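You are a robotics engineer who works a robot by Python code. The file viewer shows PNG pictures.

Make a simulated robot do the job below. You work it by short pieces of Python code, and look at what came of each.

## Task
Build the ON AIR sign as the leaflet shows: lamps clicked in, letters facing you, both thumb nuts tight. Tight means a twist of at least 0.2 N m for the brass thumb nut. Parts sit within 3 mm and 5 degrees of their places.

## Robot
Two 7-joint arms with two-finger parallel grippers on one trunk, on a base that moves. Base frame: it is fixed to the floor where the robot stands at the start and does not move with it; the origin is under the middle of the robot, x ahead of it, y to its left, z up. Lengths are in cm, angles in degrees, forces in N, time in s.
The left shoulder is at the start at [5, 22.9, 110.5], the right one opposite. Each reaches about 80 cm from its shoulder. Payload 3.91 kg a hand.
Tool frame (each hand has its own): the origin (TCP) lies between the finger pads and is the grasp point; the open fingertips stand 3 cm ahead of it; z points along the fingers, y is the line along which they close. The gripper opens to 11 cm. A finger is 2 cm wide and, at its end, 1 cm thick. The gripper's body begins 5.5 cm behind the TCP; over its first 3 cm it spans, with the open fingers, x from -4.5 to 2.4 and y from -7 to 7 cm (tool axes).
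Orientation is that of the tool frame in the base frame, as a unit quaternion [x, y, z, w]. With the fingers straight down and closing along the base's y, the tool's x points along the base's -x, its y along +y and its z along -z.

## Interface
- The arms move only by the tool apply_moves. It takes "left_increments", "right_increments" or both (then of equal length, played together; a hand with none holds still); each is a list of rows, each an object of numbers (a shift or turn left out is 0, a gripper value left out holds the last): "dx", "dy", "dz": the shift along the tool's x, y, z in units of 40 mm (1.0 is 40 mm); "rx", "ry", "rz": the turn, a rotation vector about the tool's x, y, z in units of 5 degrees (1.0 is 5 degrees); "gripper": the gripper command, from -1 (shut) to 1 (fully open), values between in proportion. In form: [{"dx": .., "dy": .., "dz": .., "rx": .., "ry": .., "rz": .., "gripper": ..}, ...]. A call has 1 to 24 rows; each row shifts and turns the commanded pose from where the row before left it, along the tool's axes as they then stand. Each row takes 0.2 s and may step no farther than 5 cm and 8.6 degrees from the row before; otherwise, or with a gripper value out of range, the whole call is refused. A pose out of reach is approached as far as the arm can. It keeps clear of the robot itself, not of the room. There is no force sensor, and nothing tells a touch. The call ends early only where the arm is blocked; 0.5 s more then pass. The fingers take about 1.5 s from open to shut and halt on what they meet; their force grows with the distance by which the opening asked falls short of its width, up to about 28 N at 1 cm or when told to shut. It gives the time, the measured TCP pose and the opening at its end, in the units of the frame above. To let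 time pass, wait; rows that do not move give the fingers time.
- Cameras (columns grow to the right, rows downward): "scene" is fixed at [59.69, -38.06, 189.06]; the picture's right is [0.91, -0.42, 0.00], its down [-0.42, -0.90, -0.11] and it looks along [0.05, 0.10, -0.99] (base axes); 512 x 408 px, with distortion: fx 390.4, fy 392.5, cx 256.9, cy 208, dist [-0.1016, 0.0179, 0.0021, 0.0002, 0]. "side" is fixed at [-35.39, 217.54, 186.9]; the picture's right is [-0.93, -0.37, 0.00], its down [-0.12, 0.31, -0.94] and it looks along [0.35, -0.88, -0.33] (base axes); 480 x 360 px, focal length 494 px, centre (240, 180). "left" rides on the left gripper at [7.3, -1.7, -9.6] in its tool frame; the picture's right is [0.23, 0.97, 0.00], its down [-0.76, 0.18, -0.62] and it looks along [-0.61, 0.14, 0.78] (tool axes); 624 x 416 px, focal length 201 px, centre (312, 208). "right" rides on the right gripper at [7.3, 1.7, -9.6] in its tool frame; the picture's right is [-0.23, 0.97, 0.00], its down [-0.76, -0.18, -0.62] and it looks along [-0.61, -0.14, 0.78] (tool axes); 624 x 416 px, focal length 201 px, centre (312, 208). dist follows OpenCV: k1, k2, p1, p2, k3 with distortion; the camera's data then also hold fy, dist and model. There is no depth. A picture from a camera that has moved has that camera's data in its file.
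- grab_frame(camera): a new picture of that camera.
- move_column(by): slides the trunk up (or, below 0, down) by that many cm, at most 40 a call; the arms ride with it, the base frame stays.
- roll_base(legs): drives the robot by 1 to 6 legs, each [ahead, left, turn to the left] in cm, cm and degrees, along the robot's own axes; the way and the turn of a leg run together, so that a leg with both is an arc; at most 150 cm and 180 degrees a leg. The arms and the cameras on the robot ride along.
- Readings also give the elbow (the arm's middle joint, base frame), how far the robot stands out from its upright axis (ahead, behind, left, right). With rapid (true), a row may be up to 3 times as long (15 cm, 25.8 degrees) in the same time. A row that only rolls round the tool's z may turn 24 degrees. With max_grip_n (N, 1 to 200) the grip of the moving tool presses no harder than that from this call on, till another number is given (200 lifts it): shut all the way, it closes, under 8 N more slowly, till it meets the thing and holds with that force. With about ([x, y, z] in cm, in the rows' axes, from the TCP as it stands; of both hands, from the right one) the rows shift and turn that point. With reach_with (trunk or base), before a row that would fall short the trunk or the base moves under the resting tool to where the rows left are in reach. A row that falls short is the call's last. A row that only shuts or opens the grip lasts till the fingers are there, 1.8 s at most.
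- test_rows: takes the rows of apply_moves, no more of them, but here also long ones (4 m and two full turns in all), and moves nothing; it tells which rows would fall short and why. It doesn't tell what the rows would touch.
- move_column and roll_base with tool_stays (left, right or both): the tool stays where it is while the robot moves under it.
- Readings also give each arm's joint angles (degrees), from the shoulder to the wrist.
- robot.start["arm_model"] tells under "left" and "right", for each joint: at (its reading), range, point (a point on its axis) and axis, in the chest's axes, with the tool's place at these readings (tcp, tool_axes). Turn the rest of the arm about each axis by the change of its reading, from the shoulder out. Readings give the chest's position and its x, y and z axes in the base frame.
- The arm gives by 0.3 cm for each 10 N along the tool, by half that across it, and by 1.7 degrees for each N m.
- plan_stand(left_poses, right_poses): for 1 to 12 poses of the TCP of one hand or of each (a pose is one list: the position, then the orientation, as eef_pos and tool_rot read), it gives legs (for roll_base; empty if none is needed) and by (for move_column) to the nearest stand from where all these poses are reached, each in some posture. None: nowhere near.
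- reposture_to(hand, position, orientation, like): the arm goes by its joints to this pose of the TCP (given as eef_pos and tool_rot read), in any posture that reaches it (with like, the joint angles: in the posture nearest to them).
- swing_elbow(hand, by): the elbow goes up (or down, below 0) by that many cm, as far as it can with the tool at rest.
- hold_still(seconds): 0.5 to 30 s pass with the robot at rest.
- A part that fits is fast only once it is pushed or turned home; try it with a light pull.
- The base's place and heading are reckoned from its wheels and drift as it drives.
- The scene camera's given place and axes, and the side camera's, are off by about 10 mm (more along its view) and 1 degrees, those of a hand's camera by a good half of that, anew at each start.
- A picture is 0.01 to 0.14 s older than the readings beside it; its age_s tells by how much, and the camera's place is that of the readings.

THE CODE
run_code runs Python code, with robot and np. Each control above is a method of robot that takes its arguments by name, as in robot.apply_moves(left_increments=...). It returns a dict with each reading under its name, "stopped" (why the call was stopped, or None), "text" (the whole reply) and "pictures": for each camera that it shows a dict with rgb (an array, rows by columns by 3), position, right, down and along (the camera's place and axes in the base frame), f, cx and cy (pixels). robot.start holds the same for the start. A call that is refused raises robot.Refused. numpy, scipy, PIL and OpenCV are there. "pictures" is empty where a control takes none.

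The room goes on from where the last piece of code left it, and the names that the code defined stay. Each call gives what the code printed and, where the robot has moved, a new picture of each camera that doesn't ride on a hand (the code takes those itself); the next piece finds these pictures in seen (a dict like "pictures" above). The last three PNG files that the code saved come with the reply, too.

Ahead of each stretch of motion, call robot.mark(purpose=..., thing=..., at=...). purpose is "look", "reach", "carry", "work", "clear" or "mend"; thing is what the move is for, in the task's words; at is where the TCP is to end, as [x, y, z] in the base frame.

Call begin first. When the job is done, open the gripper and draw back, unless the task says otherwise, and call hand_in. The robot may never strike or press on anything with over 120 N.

Request:
begin()

```text
The code runs in /workdir/runs/start0.
clock: 0.0
left_eef_pos: [44.66, 7.8, 107.07]
left_tool_rot: [0.002, 1.0, 0.0, 0.0]
left_width: 11.01
left_joint angles: [93.5, 22.1, -65.9, 92.1, -85.3, 115.1, -108.3]
left_elbow: [34.41, 32.88, 113.1]
right_eef_pos: [36.62, -31.17, 109.58]
right_tool_rot: [0.001, 1.0, 0.0, 0.0]
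right_width: 10.99
right_joint angles: [-15.6, 124.5, 33.3, 112.2, -54.3, 89.4, -143.2]
right_elbow: [11.72, -47.85, 127.83]
trunk travel left (down, up): [-32.5, 17.8]
robot x, y, heading: [0.2, 0.15, 0.1]
stands out: [49.2, 29.5, 39.8, 55.3]
chest position: [0.0, 0.02, 110.56]
chest axes: [[1.0, 0.0, 0.0], [0.0, 1.0, 0.0], [0.0, 0.0, 1.0]]
at 0 s; pictures: scene, side
```

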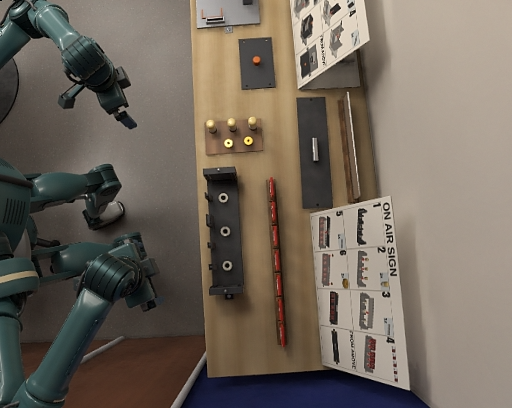

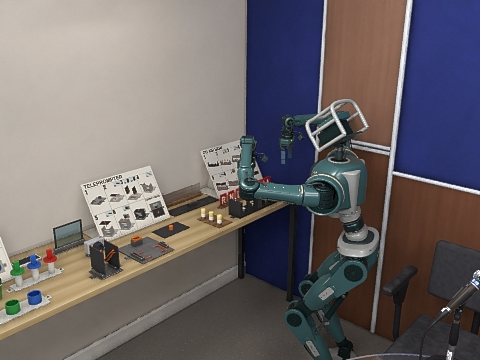

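```python
import numpy as np, cv2
from PIL import Image
print(robot.start.keys())
print(robot.start['text'])
print(robot.start['arm_model'])
P={}
for c in ['scene','side','left','right']:
    r=robot.grab_frame(camera=c)
    p=r['pictures'][c]; P[c]=p
    print(c,{k:v for k,v in p.items() if k!='rgb'})
def save(img,name,scale=1,crop=None):
    a=img
    if crop is not None:
        x0,y0,x1,y1=crop; a=a[y0:y1,x0:x1]
    a=cv2.resize(a,None,fx=scale,fy=scale,interpolation=cv2.INTER_CUBIC)
    Image.fromarray(a).save(name)
save(P['scene']['rgb'],'a.png',4,(180,80,430,400))
save(P['left']['rgb'],'l.png',2)
save(P['right']['rgb'],'r.png',2)
```

```text
dict_keys(['stopped', 'text', 'clock', 'left_eef_pos', 'left_tool_rot', 'left_width', 'left_joint angles', 'left_elbow', 'right_eef_pos', 'right_tool_rot', 'right_width', 'right_joint angles', 'right_elbow', 'trunk travel left (down, up)', 'robot x, y, heading', 'stands out', 'chest position', 'chest axes', 'pictures', 'arm_model'])
clock: 0.0
left_eef_pos: [44.66, 7.8, 107.07]
left_tool_rot: [0.002, 1.0, 0.0, 0.0]
left_width: 11.01
left_joint angles: [93.5, 22.1, -65.9, 92.1, -85.3, 115.1, -108.3]
left_elbow: [34.41, 32.88, 113.1]
right_eef_pos: [36.62, -31.17, 109.58]
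right_tool_rot: [0.001, 1.0, 0.0, 0.0]
right_width: 10.99
right_joint angles: [-15.6, 124.5, 33.3, 112.2, -54.3, 89.4, -143.2]
right_elbow: [11.72, -47.85, 127.83]
trunk travel left (down, up): [-32.5, 17.8]
robot x, y, heading: [0.2, 0.15, 0.1]
stands out: [49.2, 29.5, 39.8, 55.3]
chest position: [0.0, 0.02, 110.56]
chest axes: [[1.0, 0.0, 0.0], [0.0, 1.0, 0.0], [0.0, 0.0, 1.0]]
{'left': {'at': [93.51, 22.11, -65.95, 92.11, -85.34, 115.13, -108.33], 'range': [[-66.0, 170.0], [-23.0, 147.0], [-147.0, 147.0], [2.0, 144.0], [-164.0, 164.0], [-115.0, 115.0], [-172.0, 172.0]], 'point': [[5.0, 16.46, 0.0], [5.0, 22.9, 0.0], [13.6, 26.4, 0.53], [34.3, 32.88, 2.61], [38.9, 25.32, 6.84], [44.69, 7.79, 15.52], [44.68, 7.78, 10.02]], 'axis': [[0.0, -1.0, 0.0], [-0.0612, 0.0, 0.9981], [-0.9247, -0.3764, -0.0567], [0.209, -0.3776, -0.9021], [-0.2838, 0.8593, -0.4255], [0.9497, 0.3131, -0.0011], [0.0007, 0.0012, 1.0]], 'slides': [False, False, False, False, False, False, False], 'tcp': [44.67, 7.76, -3.48], 'tool_axes': [[-1.0, 0.0014, 0.0007], [0.0014, 1.0, -0.0012], [-0.0007, -0.0012, -1.0]]}, 'right': {'at': [-15.6, 124.49, 33.26, 112.16, -54.25, 89.36, -143.18], 'range': [[-66.0, 170.0], [-23.0, 147.0], [-147.0, 147.0], [2.0, 144.0], [-164.0, 164.0], [-115.0, 115.0], [-172.0, 172.0]], 'point': [[5.0, -16.46, 0.0], [5.0, -22.9, 0.0], [6.42, -30.57, 5.07], [11.58, -47.83, 17.33], [20.25, -43.38, 18.39], [36.59, -31.17, 18.17], [36.59, -31.17, 12.67]], 'axis': [[0.0, -1.0, 0.0], [-0.9631, 0.0, 0.269], [0.1523, -0.8242, 0.5454], [-0.3428, 0.4735, 0.8113], [0.801, 0.5985, -0.0109], [-0.5986, 0.8011, -0.0003], [0.0005, -0.0001, -1.0]], 'slides': [False, False, False, False, False, False, False], 'tcp': [36.6, -31.17, -0.83], 'tool_axes': [[-1.0, 0.001, -0.0005], [0.001, 1.0, -0.0001],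 [0.0005, -0.0001, -1.0]]}}
scene {'position': array([ 59.69, -38.06, 189.06]), 'right': array([ 0.9072, -0.4208,  0.    ]), 'down': array([-0.4181, -0.9014, -0.1129]), 'along': array([ 0.0475,  0.1025, -0.9936]), 'f': 390.4, 'cx': 256.9, 'cy': 208.0, 'fy': 392.5, 'dist': array([-0.1016,  0.0179,  0.0021,  0.0002,  0.    ]), 'model': 'radial', 'age_s': 0.034}
side {'position': array([-35.39, 217.54, 186.9 ]), 'right': array([-0.9294, -0.3692,  0.    ]), 'down': array([-0.1232,  0.3101, -0.9427]), 'along': array([ 0.348 , -0.8761, -0.3336]), 'f': 494.5, 'cx': 240.0, 'cy': 180.0, 'age_s': 0.023}
left {'position': array([ 37.27,   6.11, 116.67]), 'right': array([-0.2274,  0.9738, -0.0013]), 'down': array([0.7625, 0.1789, 0.6217]), 'along': array([ 0.6057,  0.1404, -0.7833]), 'f': 200.6, 'cx': 312.0, 'cy': 208.0, 'age_s': 0.03}
right {'position': array([ 29.32, -29.56, 119.27]), 'right': array([2.286e-01, 9.735e-01, 2.000e-04]), 'down': array([ 0.7618, -0.1791,  0.6225]), 'along': array([ 0.606 , -0.1421, -0.7827]), 'f': 200.6, 'cx': 312.0, 'cy': 208.0, 'age_s': 0.043}
at 0 s; pictures: a.png, l.png, r.png
```

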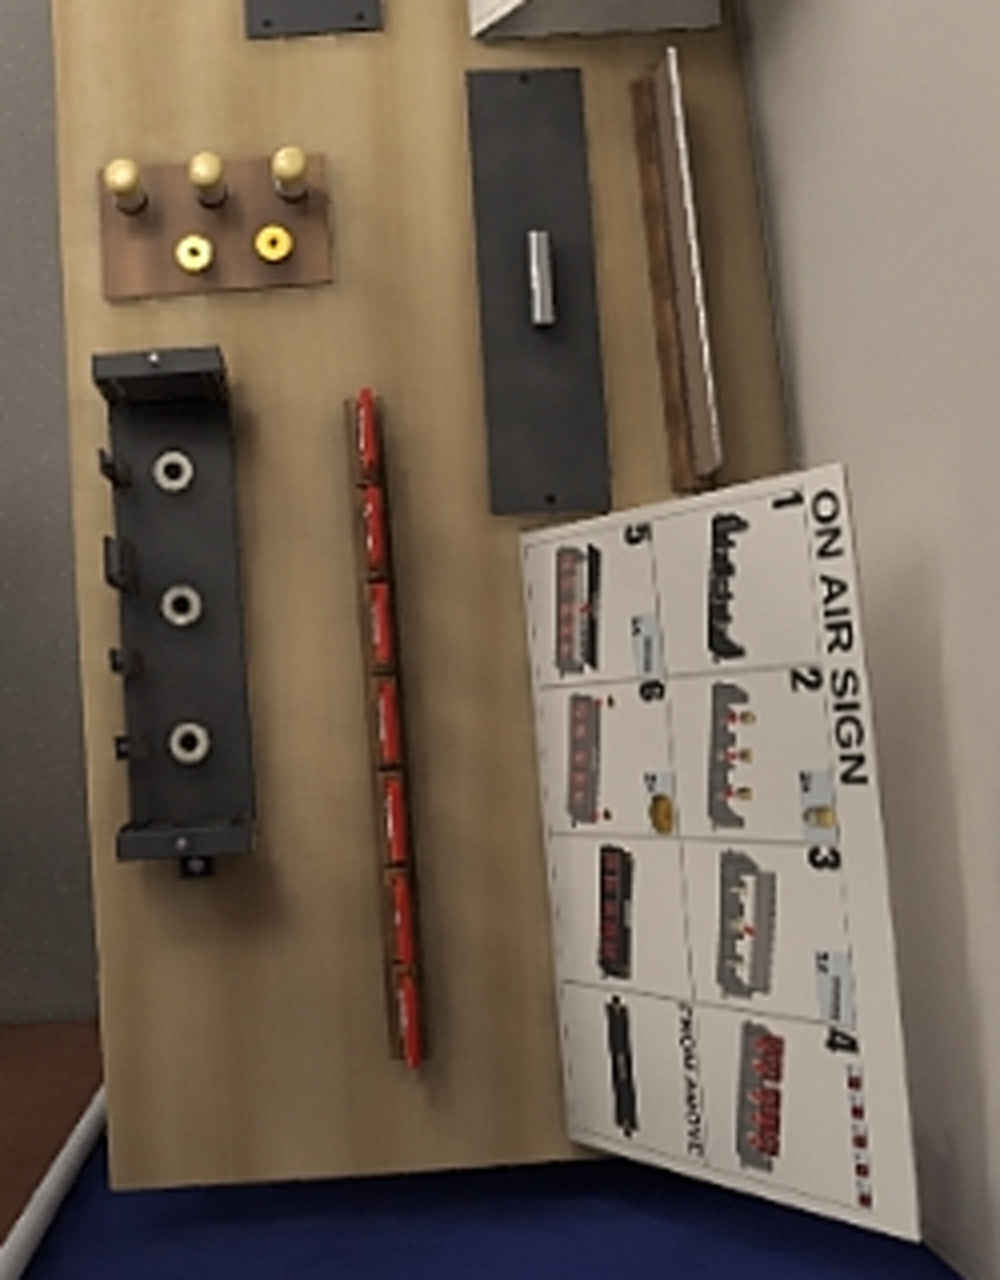

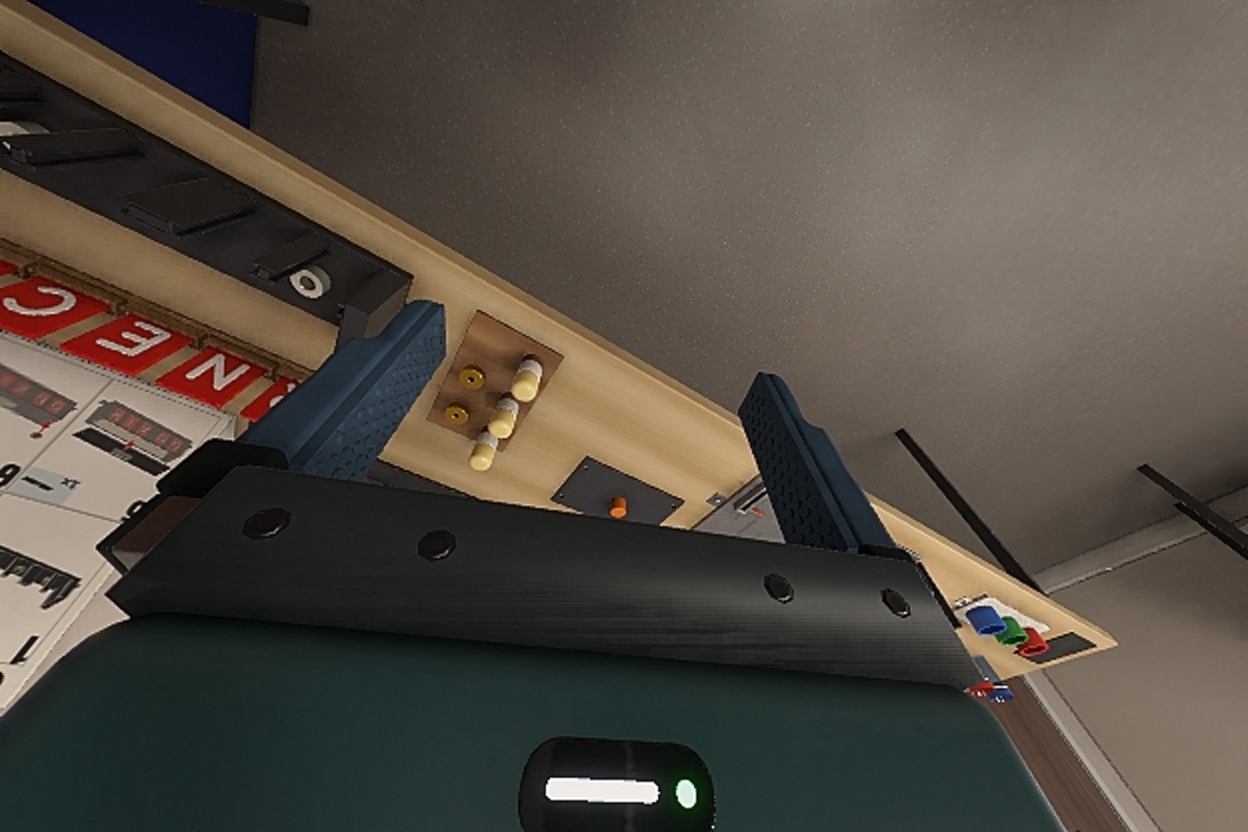

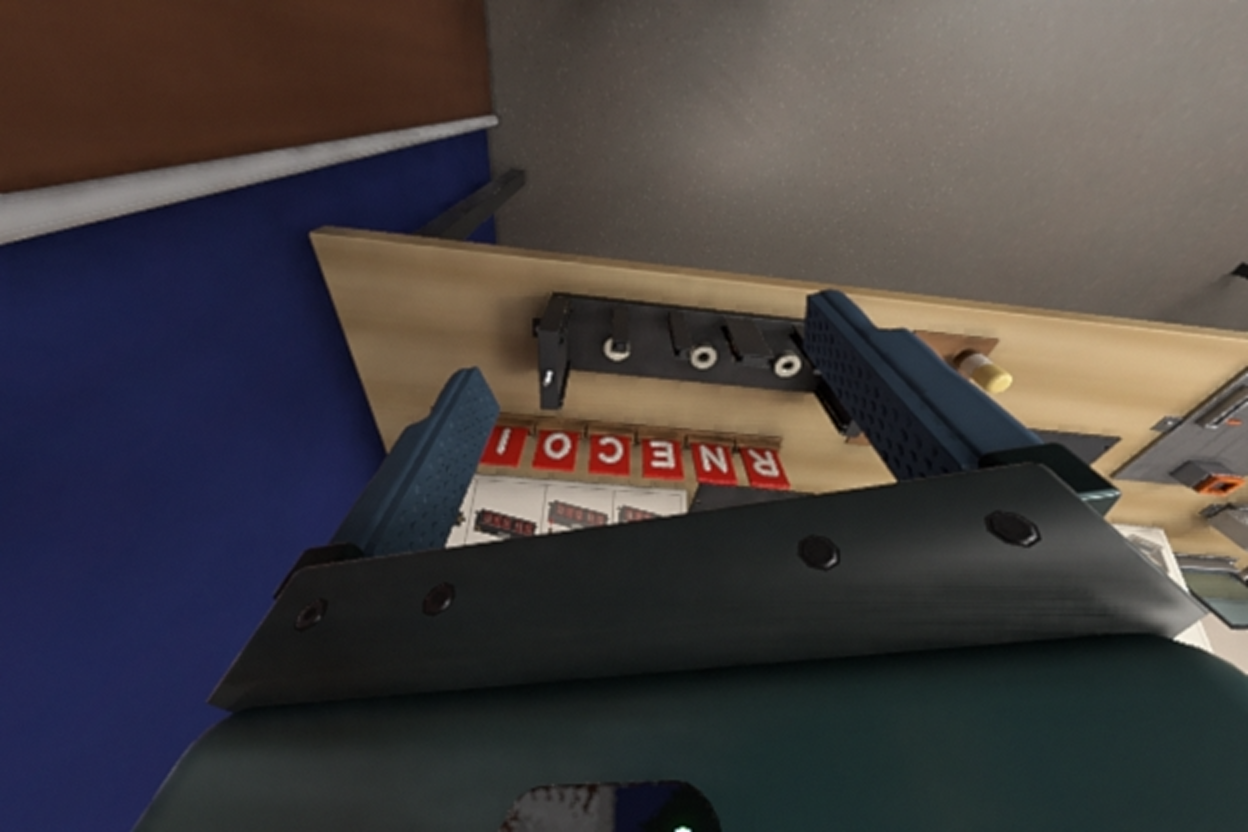

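```python
def grab(c,n=1):
    acc=None
    for i in range(n):
        p=robot.grab_frame(camera=c)['pictures'][c]
        a=p['rgb'].astype(np.float32)
        acc=a if acc is None else acc+a
    p=dict(p); p['rgb']=np.clip(acc/n+0.5,0,255).astype(np.uint8)
    return p
S0=grab('scene',8); D0=grab('side',8); L0=grab('left',4); R0=grab('right',4)
src=np.float32([[391,195],[410,390],[322,366],[310,213]])
dst=np.float32([[0,0],[1400,0],[1400,800],[0,800]])
H=cv2.getPerspectiveTransform(src,dst)
w=cv2.warpPerspective(S0['rgb'],H,(1400,800),flags=cv2.INTER_LANCZOS4)
Image.fromarray(w).save('a.png')
save(D0['rgb'],'b.png',7,(150,125,310,250))
print(robot.grab_frame(camera='scene')['text'])
```

```text
taken
at 0 s; pictures: a.png, b.png
```

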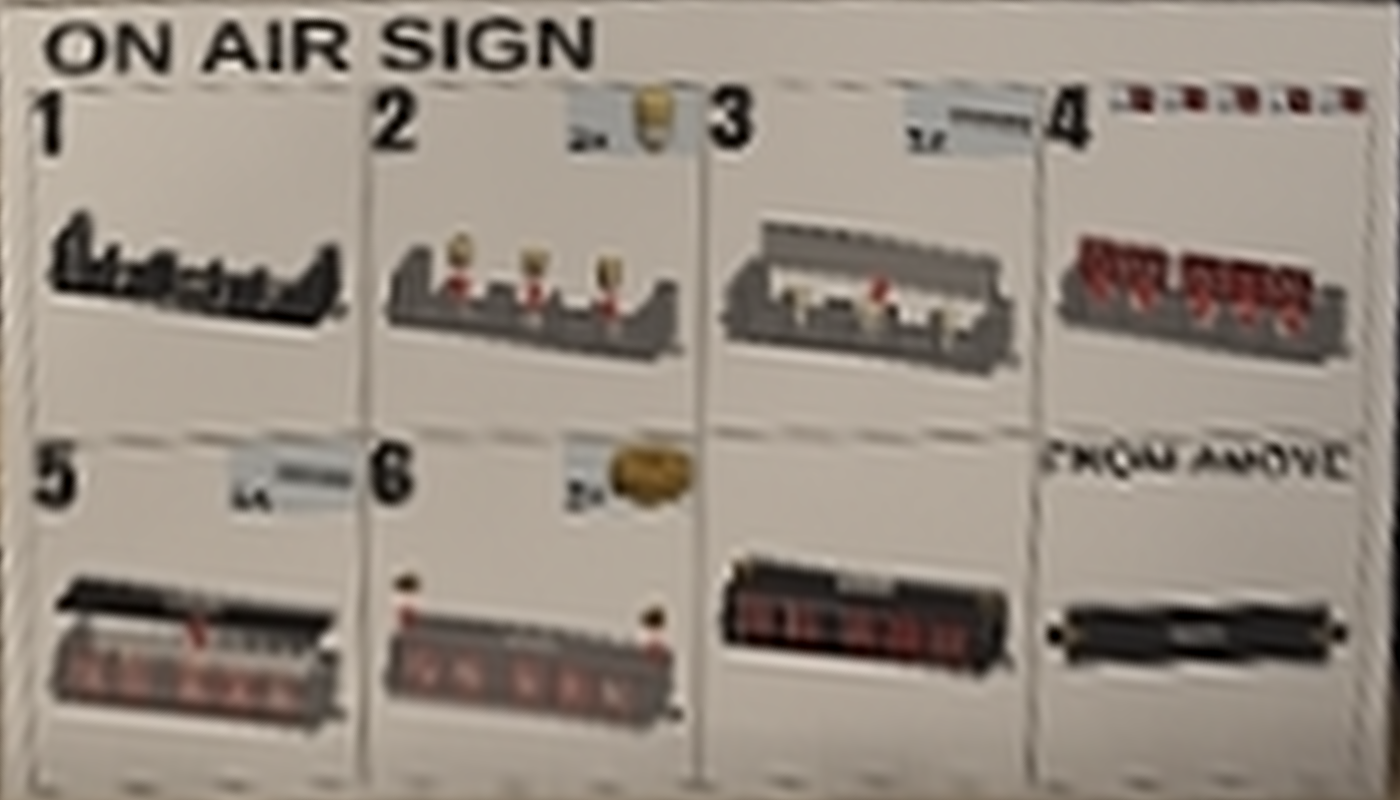

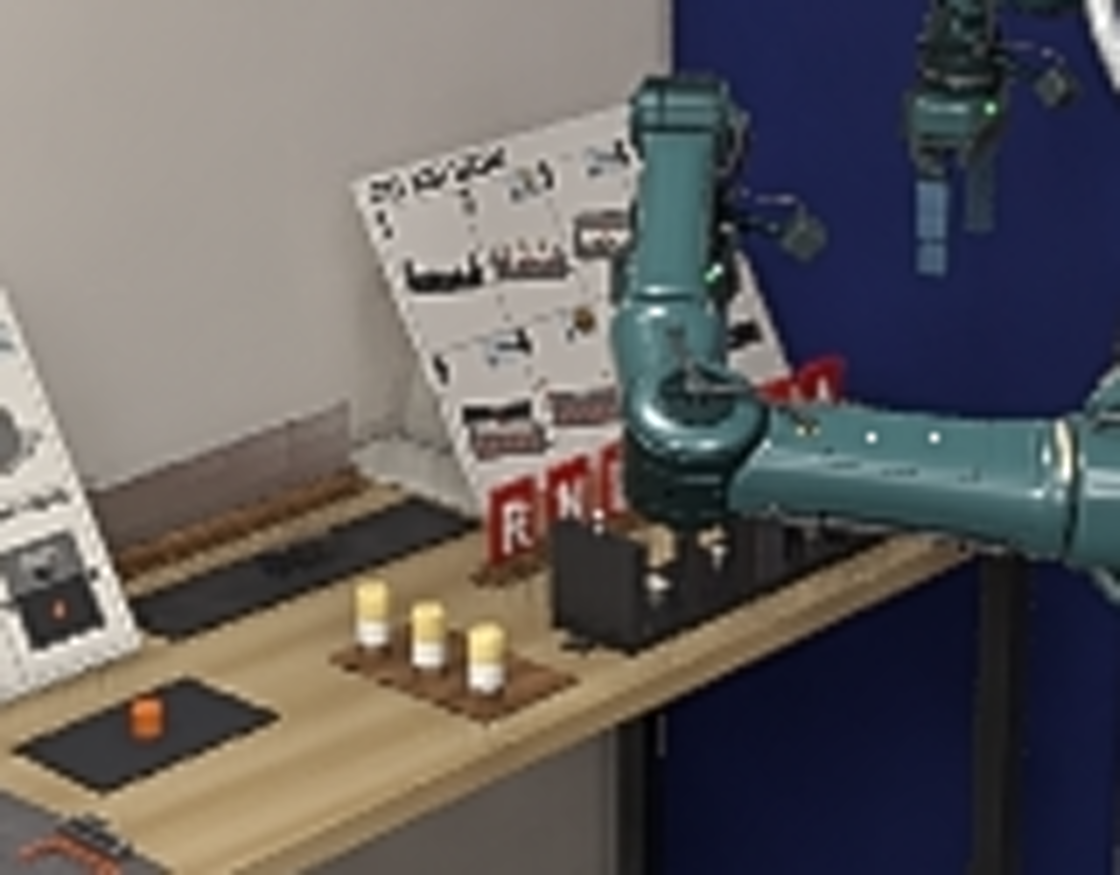

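```python
from scipy.spatial.transform import Rotation as Rot
from scipy.optimize import least_squares
np.set_printoptions(precision=2,suppress=True,linewidth=150)
def Rcam(p): return np.array([p['right'],p['down'],p['along']],float)
def ray(p,uv):
    u,v=uv
    if 'dist' in p:
        K=np.array([[p['f'],0,p['cx']],[0,p['fy'],p['cy']],[0,0,1]])
        x,y=cv2.undistortPoints(np.array([[[u,v]]],float),K,np.array(p['dist']))[0,0]
    else:
        x,y=(u-p['cx'])/p['f'],(v-p['cy'])/p['f']
    d=Rcam(p).T@np.array([x,y,1.]); return np.array(p['position'],float),d/np.linalg.norm(d)
def proj(p,X):
    X=np.atleast_2d(np.array(X,float)); c=(X-np.array(p['position']))@Rcam(p).T
    x=c[:,0]/c[:,2]; y=c[:,1]/c[:,2]
    if 'dist' in p:
        k1,k2,p1,p2,k3=p['dist']; r2=x*x+y*y; s=1+k1*r2+k2*r2*r2+k3*r2**3
        x,y=x*s+2*p1*x*y+p2*(r2+2*x*x), y*s+p1*(r2+2*y*y)+2*p2*x*y
    o=np.stack([p['f']*x+p['cx'],p.get('fy',p['f'])*y+p['cy']],1)
    return o[0] if len(o)==1 else o
def onz(p,uv,z):
    o,d=ray(p,uv); return o+d*(z-o[2])/d[2]
def tri(obs):
    A=np.zeros((3,3));b=np.zeros(3)
    for p,uv in obs:
        o,d=ray(p,uv); M=np.eye(3)-np.outer(d,d); A+=M;b+=M@o
    X=np.linalg.solve(A,b)
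    return X,[np.round(proj(p,X)-np.array(uv),1).tolist() for p,uv in obs]
def crop(p,name,box,scale,grid=True,gamma=1.0,step=10,pts=None):
    img=p['rgb'] if isinstance(p,dict) else p
    x0,y0,x1,y1=[int(v) for v in box]
    x0=max(x0,0);y0=max(y0,0);x1=min(x1,img.shape[1]);y1=min(y1,img.shape[0])
    a=img[y0:y1,x0:x1].astype(np.float32)/255
    a=cv2.resize(a,None,fx=scale,fy=scale,interpolation=cv2.INTER_CUBIC)
    a=(np.clip(a,0,1)**gamma*255).astype(np.uint8).copy()
    if grid:
        for x in range((x0//step+1)*step,x1,step):
            X=int((x-x0+0.5)*scale); cv2.line(a,(X,0),(X,8),(0,255,255),1); cv2.putText(a,str(x),(X-12,20),0,0.38,(0,255,255),1)
        for y in range((y0//step+1)*step,y1,step):
            Y=int((y-y0+0.5)*scale); cv2.line(a,(0,Y),(8,Y),(0,255,255),1); cv2.putText(a,str(y),(10,Y+4),0,0.38,(0,255,255),1)
    if pts is not None:
        for q in np.atleast_2d(pts):
            X=int(round((q[0]-x0+0.5)*scale));Y=int(round((q[1]-y0+0.5)*scale))
            cv2.drawMarker(a,(X,Y),(0,255,0),cv2.MARKER_CROSS,9,1)
    Image.fromarray(a).save(name)
    return a
crop(S0,'a.png',(190,105,310,310),6,gamma=0.7)
crop(L0,'b.png',(0,10,300,250),5,gamma=0.6,step=20)
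crop(R0,'c.png',(220,120,520,270),5,gamma=0.6,step=20)
```

```text
at 0 s; pictures: a.png, b.png, c.png
```

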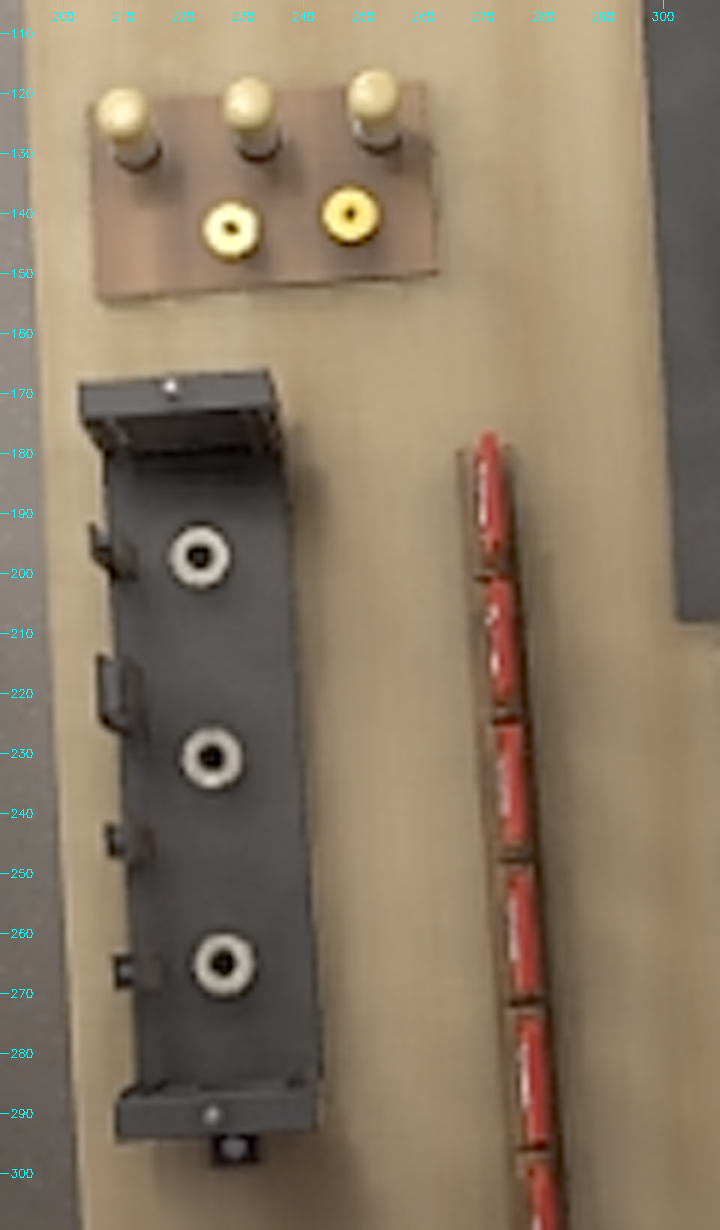

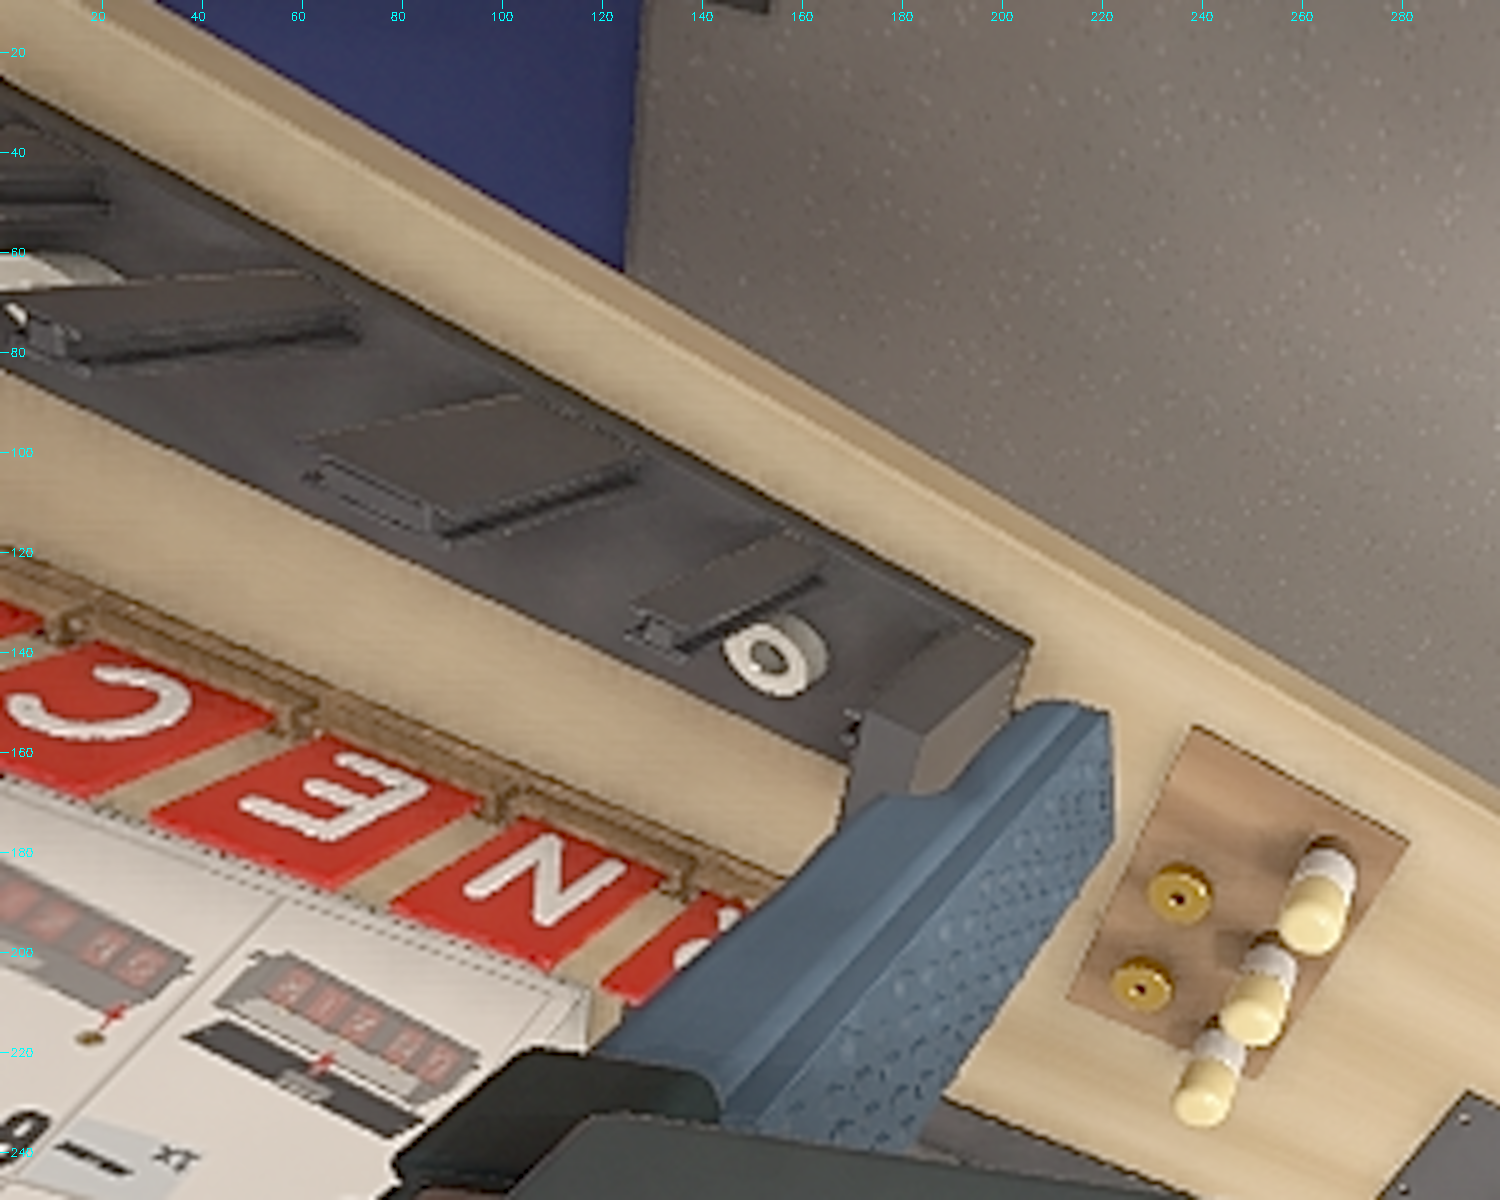

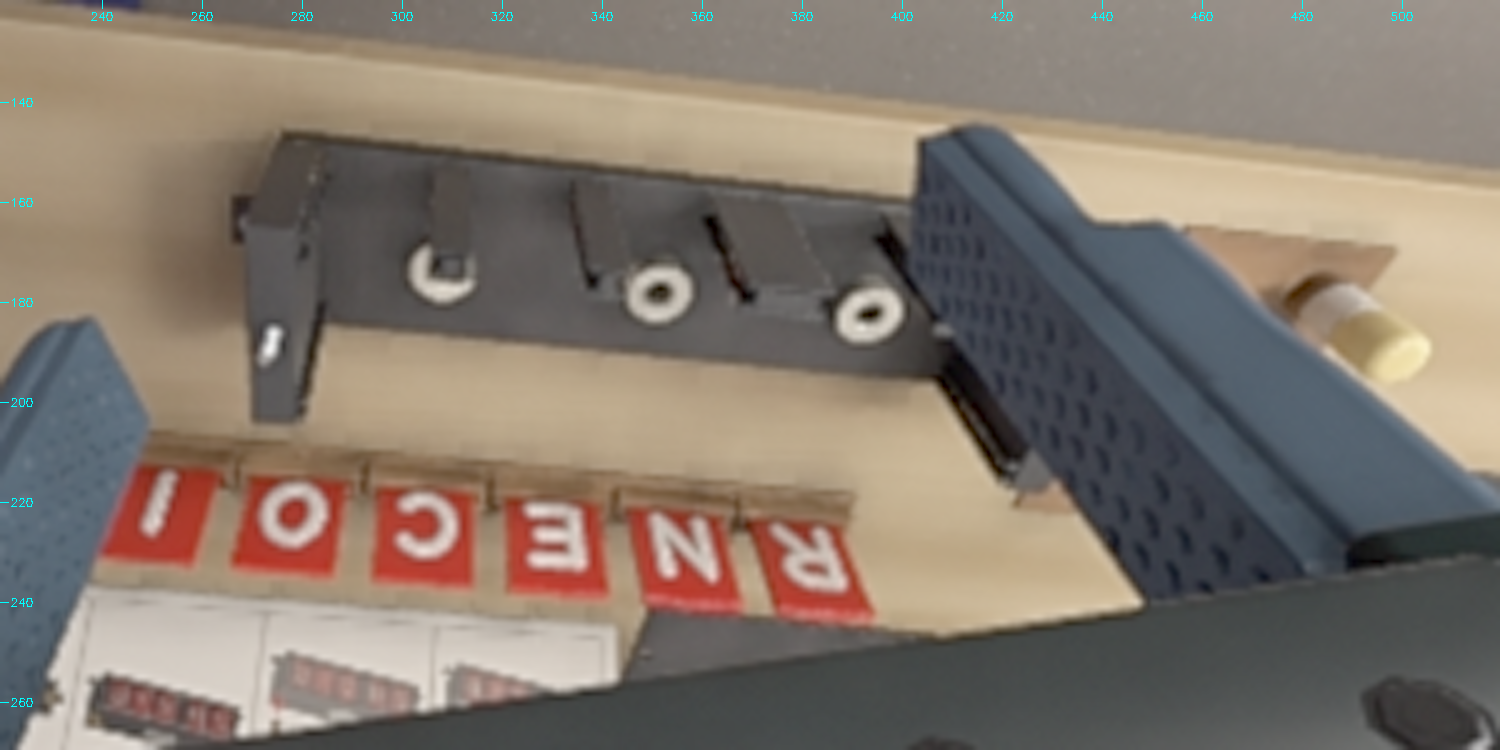

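```python
def sp(x,y,box,sc): return (box[0]+x/sc-0.5, box[1]+y/sc-0.5)
s=lambda x,y: sp(x,y,(190,105),6)
l=lambda x,y: sp(x,y,(0,10),5)
r=lambda x,y: sp(x,y,(220,120),5)
d=lambda x,y: sp(x,y,(150,125),7)
F={'sock1':[(S0,s(200,556)),(L0,l(767,658)),(R0,r(869,314))],
'sock2':[(S0,s(212,757)),(R0,r(660,293))],
'sock3':[(S0,s(224,964)),(R0,r(442,273))],
'nut1':[(S0,s(231,229)),(L0,l(1178,899))],
'nut2':[(S0,s(351,213)),(L0,l(1140,989))],
'lamp1':[(S0,s(122,110)),(L0,l(1311,925)),(R0,r(1398,352)),(D0,d(486,630))],
'lamp2':[(S0,s(249,101)),(L0,l(1253,1017)),(D0,d(428,607))],
'lamp3':[(S0,s(373,92)),(L0,l(1202,1100)),(D0,d(372,586))],
'trayc1':[(S0,s(99,299)),(L0,l(1195,726)),(R0,r(1188,228)),(D0,d(578,680))],
'trayc2':[(S0,s(438,272)),(L0,l(1068,997))],
'trayc3':[(S0,s(88,103)),(L0,l(1409,844)),(R0,r(1396,247)),(D0,d(485,720))],
'studR':[(S0,s(212,1113)),(R0,r(270,357))],
'studL':[(S0,s(171,386)),(D0,d(598,514))],
'wallLf':[(S0,s(79,384)),(L0,l(921,737)),(D0,d(641,547))],
'wallRf':[(S0,s(117,1140)),(R0,r(246,225))],
'wallRb':[(S0,s(317,1130)),(R0,r(254,422))],
}
for k,v in F.items(): print(k,*tri(v))
```

```text
sock1 [ 56.77 -18.77  80.55] [[-4.2, -3.2], [2.3, 1.0], [-7.2, 3.1]]
sock2 [ 54.04 -27.37  78.9 ] [[-2.0, -4.3], [-5.8, 0.9]]
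sock3 [ 50.8  -36.65  78.45] [[-0.7, -3.8], [-4.6, -0.0]]
nut1 [65.54 -5.49 78.17] [[0.2, -0.9], [-0.8, -0.9]]
nut2 [71.16 -7.27 78.35] [[0.2, -0.9], [-0.8, -0.8]]
lamp1 [61.83  1.61 83.87] [[-5.5, -3.5], [0.5, 1.1], [-10.8, 4.8], [0.6, 0.4]]
lamp2 [68.27 -1.39 83.16] [[-1.2, -1.3], [-3.4, 1.8], [0.1, 1.1]]
lamp3 [73.88 -3.47 83.2 ] [[-0.7, -1.5], [-3.0, 1.5], [0.3, 1.1]]
trayc1 [57.2  -4.52 78.21] [[-5.2, -3.7], [0.4, 1.0], [-9.5, 4.0], [0.3, 0.1]]
trayc2 [ 73.95 -11.38  76.78] [[0.2, -0.8], [-0.7, -0.7]]
trayc3 [60.61  4.75 78.23] [[-5.3, -3.5], [0.7, 0.8], [-10.7, 5.0], [0.6, 0.2]]
studR [ 48.45 -42.55  86.64] [[0.0, -3.1], [-4.1, -0.5]]
studL [ 59.54 -13.93  88.04] [[-0.1, 0.0], [-0.0, -0.0]]
wallLf [ 55.44 -11.51  86.39] [[-1.7, 0.0], [-3.9, 0.5], [-0.8, 0.7]]
wallRf [ 43.89 -42.09  84.46] [[0.1, -2.7], [-3.7, -0.6]]
wallRb [ 52.23 -45.06  85.21] [[0.0, -3.8], [-4.6, -0.5]]
at 0 s; pictures: none, as the robot has not moved
```

```python
def corr(p,x):
    q=dict(p); R=Rcam(p).T
    R2=R@Rot.from_rotvec(np.radians(x[3:6])).as_matrix()
    q['position']=np.array(p['position'])+R@x[:3]
    q['right'],q['down'],q['along']=R2[:,0],R2[:,1],R2[:,2]
    return q
cams=[S0,D0,L0,R0]; sig=[(1,1),(1,1),(.5,.6),(.5,.6)]
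keys=list(F)
X0=np.array([tri(F[k])[0] for k in keys])
def res(x):
    cs=[corr(c,x[6*i:6*i+6]) for i,c in enumerate(cams)]
    X=x[24:].reshape(-1,3); o=[]
    for k,Xk in zip(keys,X):
        for p,uv in F[k]:
            i=[j for j,c in enumerate(cams) if c is p][0]
            o+=list((proj(cs[i],Xk)-np.array(uv))/0.5)
    for i in range(4):
        o+=list(x[6*i:6*i+3]/sig[i][0])+list(x[6*i+3:6*i+6]/sig[i][1])
    for grp in (['sock1','sock2','sock3'],['nut1','nut2'],['lamp1','lamp2','lamp3'],['trayc1','trayc2','trayc3'],['studR','studL'],['wallLf','wallRf','wallRb']):
        z=np.array([X[keys.index(k),2] for k in grp]); o+=list((z-z.mean())/0.03)
    return np.array(o)
sol=least_squares(res,np.r_[np.zeros(24),X0.ravel()])
print(sol.cost); print(sol.x[:24].reshape(4,6))
for k,X in zip(keys,sol.x[24:].reshape(-1,3)): print(k,X)
Sc,Dc,Lc,Rc=[corr(c,sol.x[6*i:6*i+6]) for i,c in enumerate(cams)]
pts=[[x,0,z] for x in (0,10,20,30) for z in (40,50,60,70,77,90,110)]
crop(D0,'a.png',(220,80,440,360),4,pts=proj(Dc,pts),gamma=0.7,step=20)
crop(S0,'b.png',(0,0,260,408),3,gamma=0.7,step=20,pts=proj(Sc,[[x,0,77] for x in (0,10,20,30,40,50)]))
```

```text
10.69642111224666
[[-0.14 -0.09 -0.83  0.66 -0.68 -0.66]
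 [-0.02  0.08  0.4  -0.12 -0.04 -0.89]
 [ 0.44  0.01 -0.25 -0.12  0.6   0.09]
 [-0.26  0.02  0.47 -0.15 -0.81  0.49]]
sock1 [ 56.56 -18.28  80.51]
sock2 [ 53.28 -27.14  80.51]
sock3 [ 49.99 -36.14  80.51]
nut1 [64.35 -3.99 79.84]
nut2 [69.95 -5.7  79.84]
lamp1 [61.74  2.3  83.48]
lamp2 [67.34  0.22 83.47]
lamp3 [72.94 -1.83 83.47]
trayc1 [57.04 -3.87 77.98]
trayc2 [72.85 -9.73 77.98]
trayc3 [60.44  5.44 77.98]
studR [ 47.69 -41.87  88.26]
studL [ 58.67 -12.1   88.25]
wallLf [54.82 -9.93 86.76]
wallRf [ 43.19 -41.3   86.76]
wallRb [ 51.39 -44.31  86.76]
at 0 s; pictures: a.png, b.png
```

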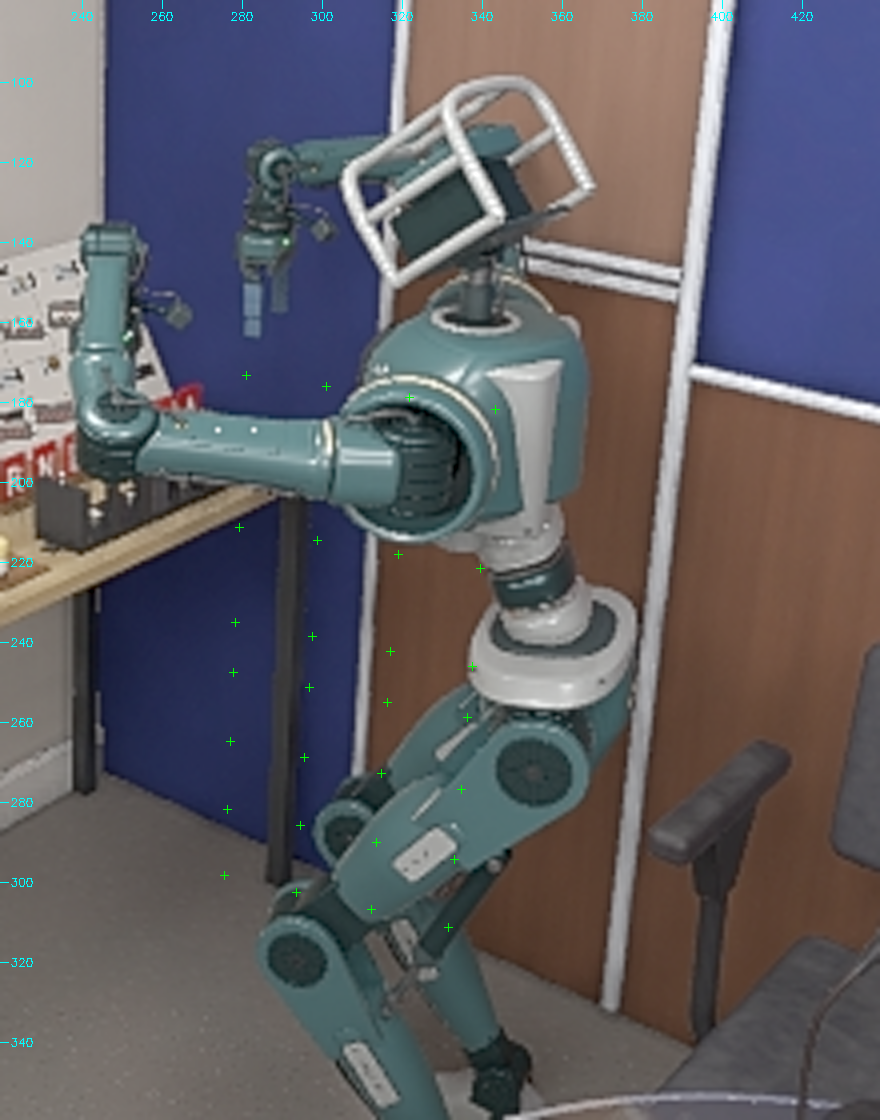

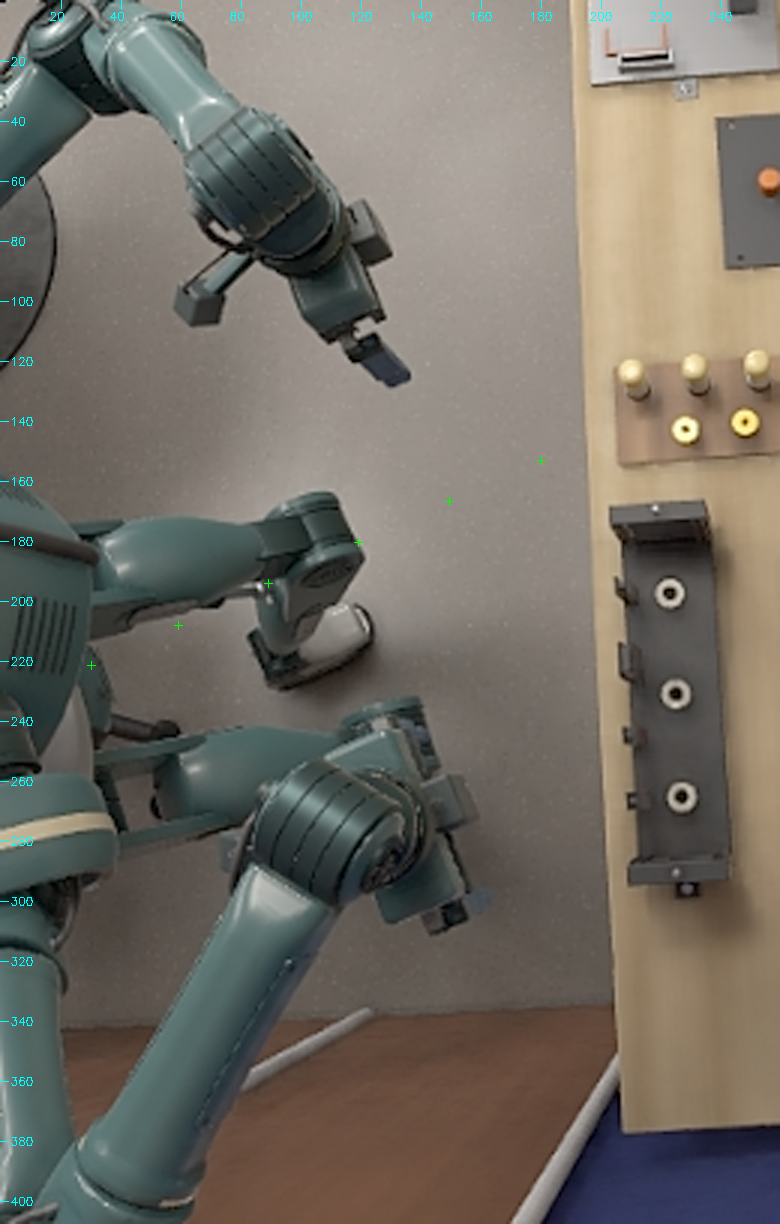

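```python
XS=dict(zip(keys,sol.x[24:].reshape(-1,3)))
O=XS['sock2'].copy(); O[2]=0
th=np.radians(-20.2)
V=np.array([np.cos(th),np.sin(th),0]); U=np.array([-np.sin(th),np.cos(th),0]); Z=np.array([0,0,1.])
def B(v,u,z): return O+v*V+u*U+z*Z
def toB(X): d=np.array(X)-O; return np.array([d@V,d@U,d[2]])
for k in XS: print(k,toB(XS[k]))
a=lambda x,y: sp(x,y,(180,80),4)
for n,uv,z in [('lid c',a(467,72),78.2),('lid c',a(581,69),78.2),('lid c',a(492,514),78.2),('lid c',a(611,512),78.2),('hole',a(525,78),78.2),('hole',a(550,498),78.2),('handle',a(539,232),80),('handle',a(544,322),80),
  ('panel',a(671,48),86),('panel',a(718,470),86),('tileR',a(365,390),85.5),('tileA',a(415,1066),85.5),('edge',a(55,0),77.7),('edge',a(112,1190),77.7),('leaf',a(520,533),78),('leaf',a(570,1140),78)]:
    print(n,toB(onz(Sc,uv,z)))
X,e=tri([(Sc,a(718,470)),(Dc,d(348,402))]);print('panel top right',toB(X),e)
X,e=tri([(Sc,a(843,463)),(Dc,d(350,184))]);print('leaflet top left',toB(X),e)
X,e=tri([(Sc,a(365,390)),(Dc,d(490,489)),(Rc,r(875,621))]);print('R top left',toB(X),e)
X,e=tri([(Lc,l(553,969)),(Rc,r(742,612))]);print('N top left',toB(X),e)
X,e=tri([(Lc,l(391,904)),(Rc,r(642,608))]);print('N top right',toB(X),e)
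print('robot',toB([0,0,0]))
def Rdown(yaw_deg,tilt=(0,0)):
    # fingers down; yaw: heading of the tool's -x (camera looks that way) in the base frame
    return Rot.from_euler('z',yaw_deg,degrees=True)*Rot.from_quat([0,1,0,0])
def pose(X,R): return list(map(float,X))+list(map(float,R.as_quat()))
h=-20.2
Lp=[pose(B(-2,30,84),Rdown(h)),pose(B(10,30,84),Rdown(h)),pose(B(0,9.5,84),Rdown(h)),pose(B(0,-9.5,84),Rdown(h)),pose(B(35,24,88),Rdown(h-90)),pose(B(3.5,0,98),Rdown(h-90)),pose(B(24,24,82),Rdown(h-90)),pose(B(-3.5,13,88),Rdown(h-90))]
Rp=[pose(B(13,-30,88),Rdown(h+90)),pose(B(13,-15,88),Rdown(h+90)),pose(B(-3.5,-13,88),Rdown(h+90)),pose(B(-3.5,13,88),Rdown(h+90))]
print(robot.plan_stand(left_poses=Lp,right_poses=Rp))
print(robot.plan_stand(left_poses=Lp))
```

```text
sock1 [ 0.02  9.45 80.51]
sock2 [ 0.    0.   80.51]
sock3 [ 0.02 -9.58 80.51]
nut1 [ 2.4  25.56 79.84]
nut2 [ 8.24 25.88 79.84]
lamp1 [-2.23 30.56 83.48]
lamp2 [ 3.75 30.53 83.47]
lamp3 [ 9.71 30.54 83.47]
trayc1 [-4.51 23.14 77.98]
trayc2 [12.36 23.1  77.98]
trayc3 [-4.53 33.06 77.98]
studR [ -0.16 -15.75  88.26]
studL [-0.14 15.98 88.25]
wallLf [-4.49 16.69 86.76]
wallRf [ -4.58 -16.76  86.76]
wallRb [  4.16 -16.76  86.76]
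lid c [23.6  38.59 78.2 ]
lid c [32.23 38.27 78.2 ]
lid c [22.57  5.12 78.2 ]
lid c [31.17  4.67 78.2 ]
hole [27.93 37.82 78.2 ]
hole [26.85  5.99 78.2 ]
handle [27.56 25.22 80.  ]
handle [27.3  18.51 80.  ]
panel [37.2  36.22 86.  ]
panel [37.2   6.11 86.  ]
tileR [13.81 13.31 85.5 ]
tileA [ 13.83 -31.33  85.5 ]
edge [-7.35 47.03 77.7 ]
edge [ -7.63 -40.22  77.7 ]
leaf [24.49  3.64 78.  ]
leaf [ 24.56 -38.87  78.  ]
panel top right [37.69  6.45 85.15] [[0.9, -0.9], [0.5, 0.1]]
leaflet top left [ 39.93   3.82 103.66] [[1.0, -1.0], [0.5, 0.1]]
R top left [14.01 13.35 85.62] [[0.7, -0.3], [0.3, -0.1], [0.3, -0.4]]
N top left [14.26  6.64 85.6 ] [[0.0, 0.0], [-0.0, -0.1]]
N top right [14.14  1.59 85.71] [[-0.5, 1.0], [-0.1, -0.8]]
robot [-59.37   7.08   0.  ]
{'stopped': None, 'text': 'legs: [[30.0, -7.5, 0.0], [0.0, 0.0, -30.0]]\nby: 10.0', 'legs': [[30.0, -7.5, 0.0], [0.0, 0.0, -30.0]], 'by': 10.0, 'pictures': {}}
{'stopped': None, 'text': 'legs: [[30.0, -7.5, 0.0], [0.0, 0.0, -30.0]]\nby: 10.0', 'legs': [[30.0, -7.5, 0.0], [0.0, 0.0, -30.0]], 'by': 10.0, 'pictures': {}}
at 0 s; pictures: scene, side
```

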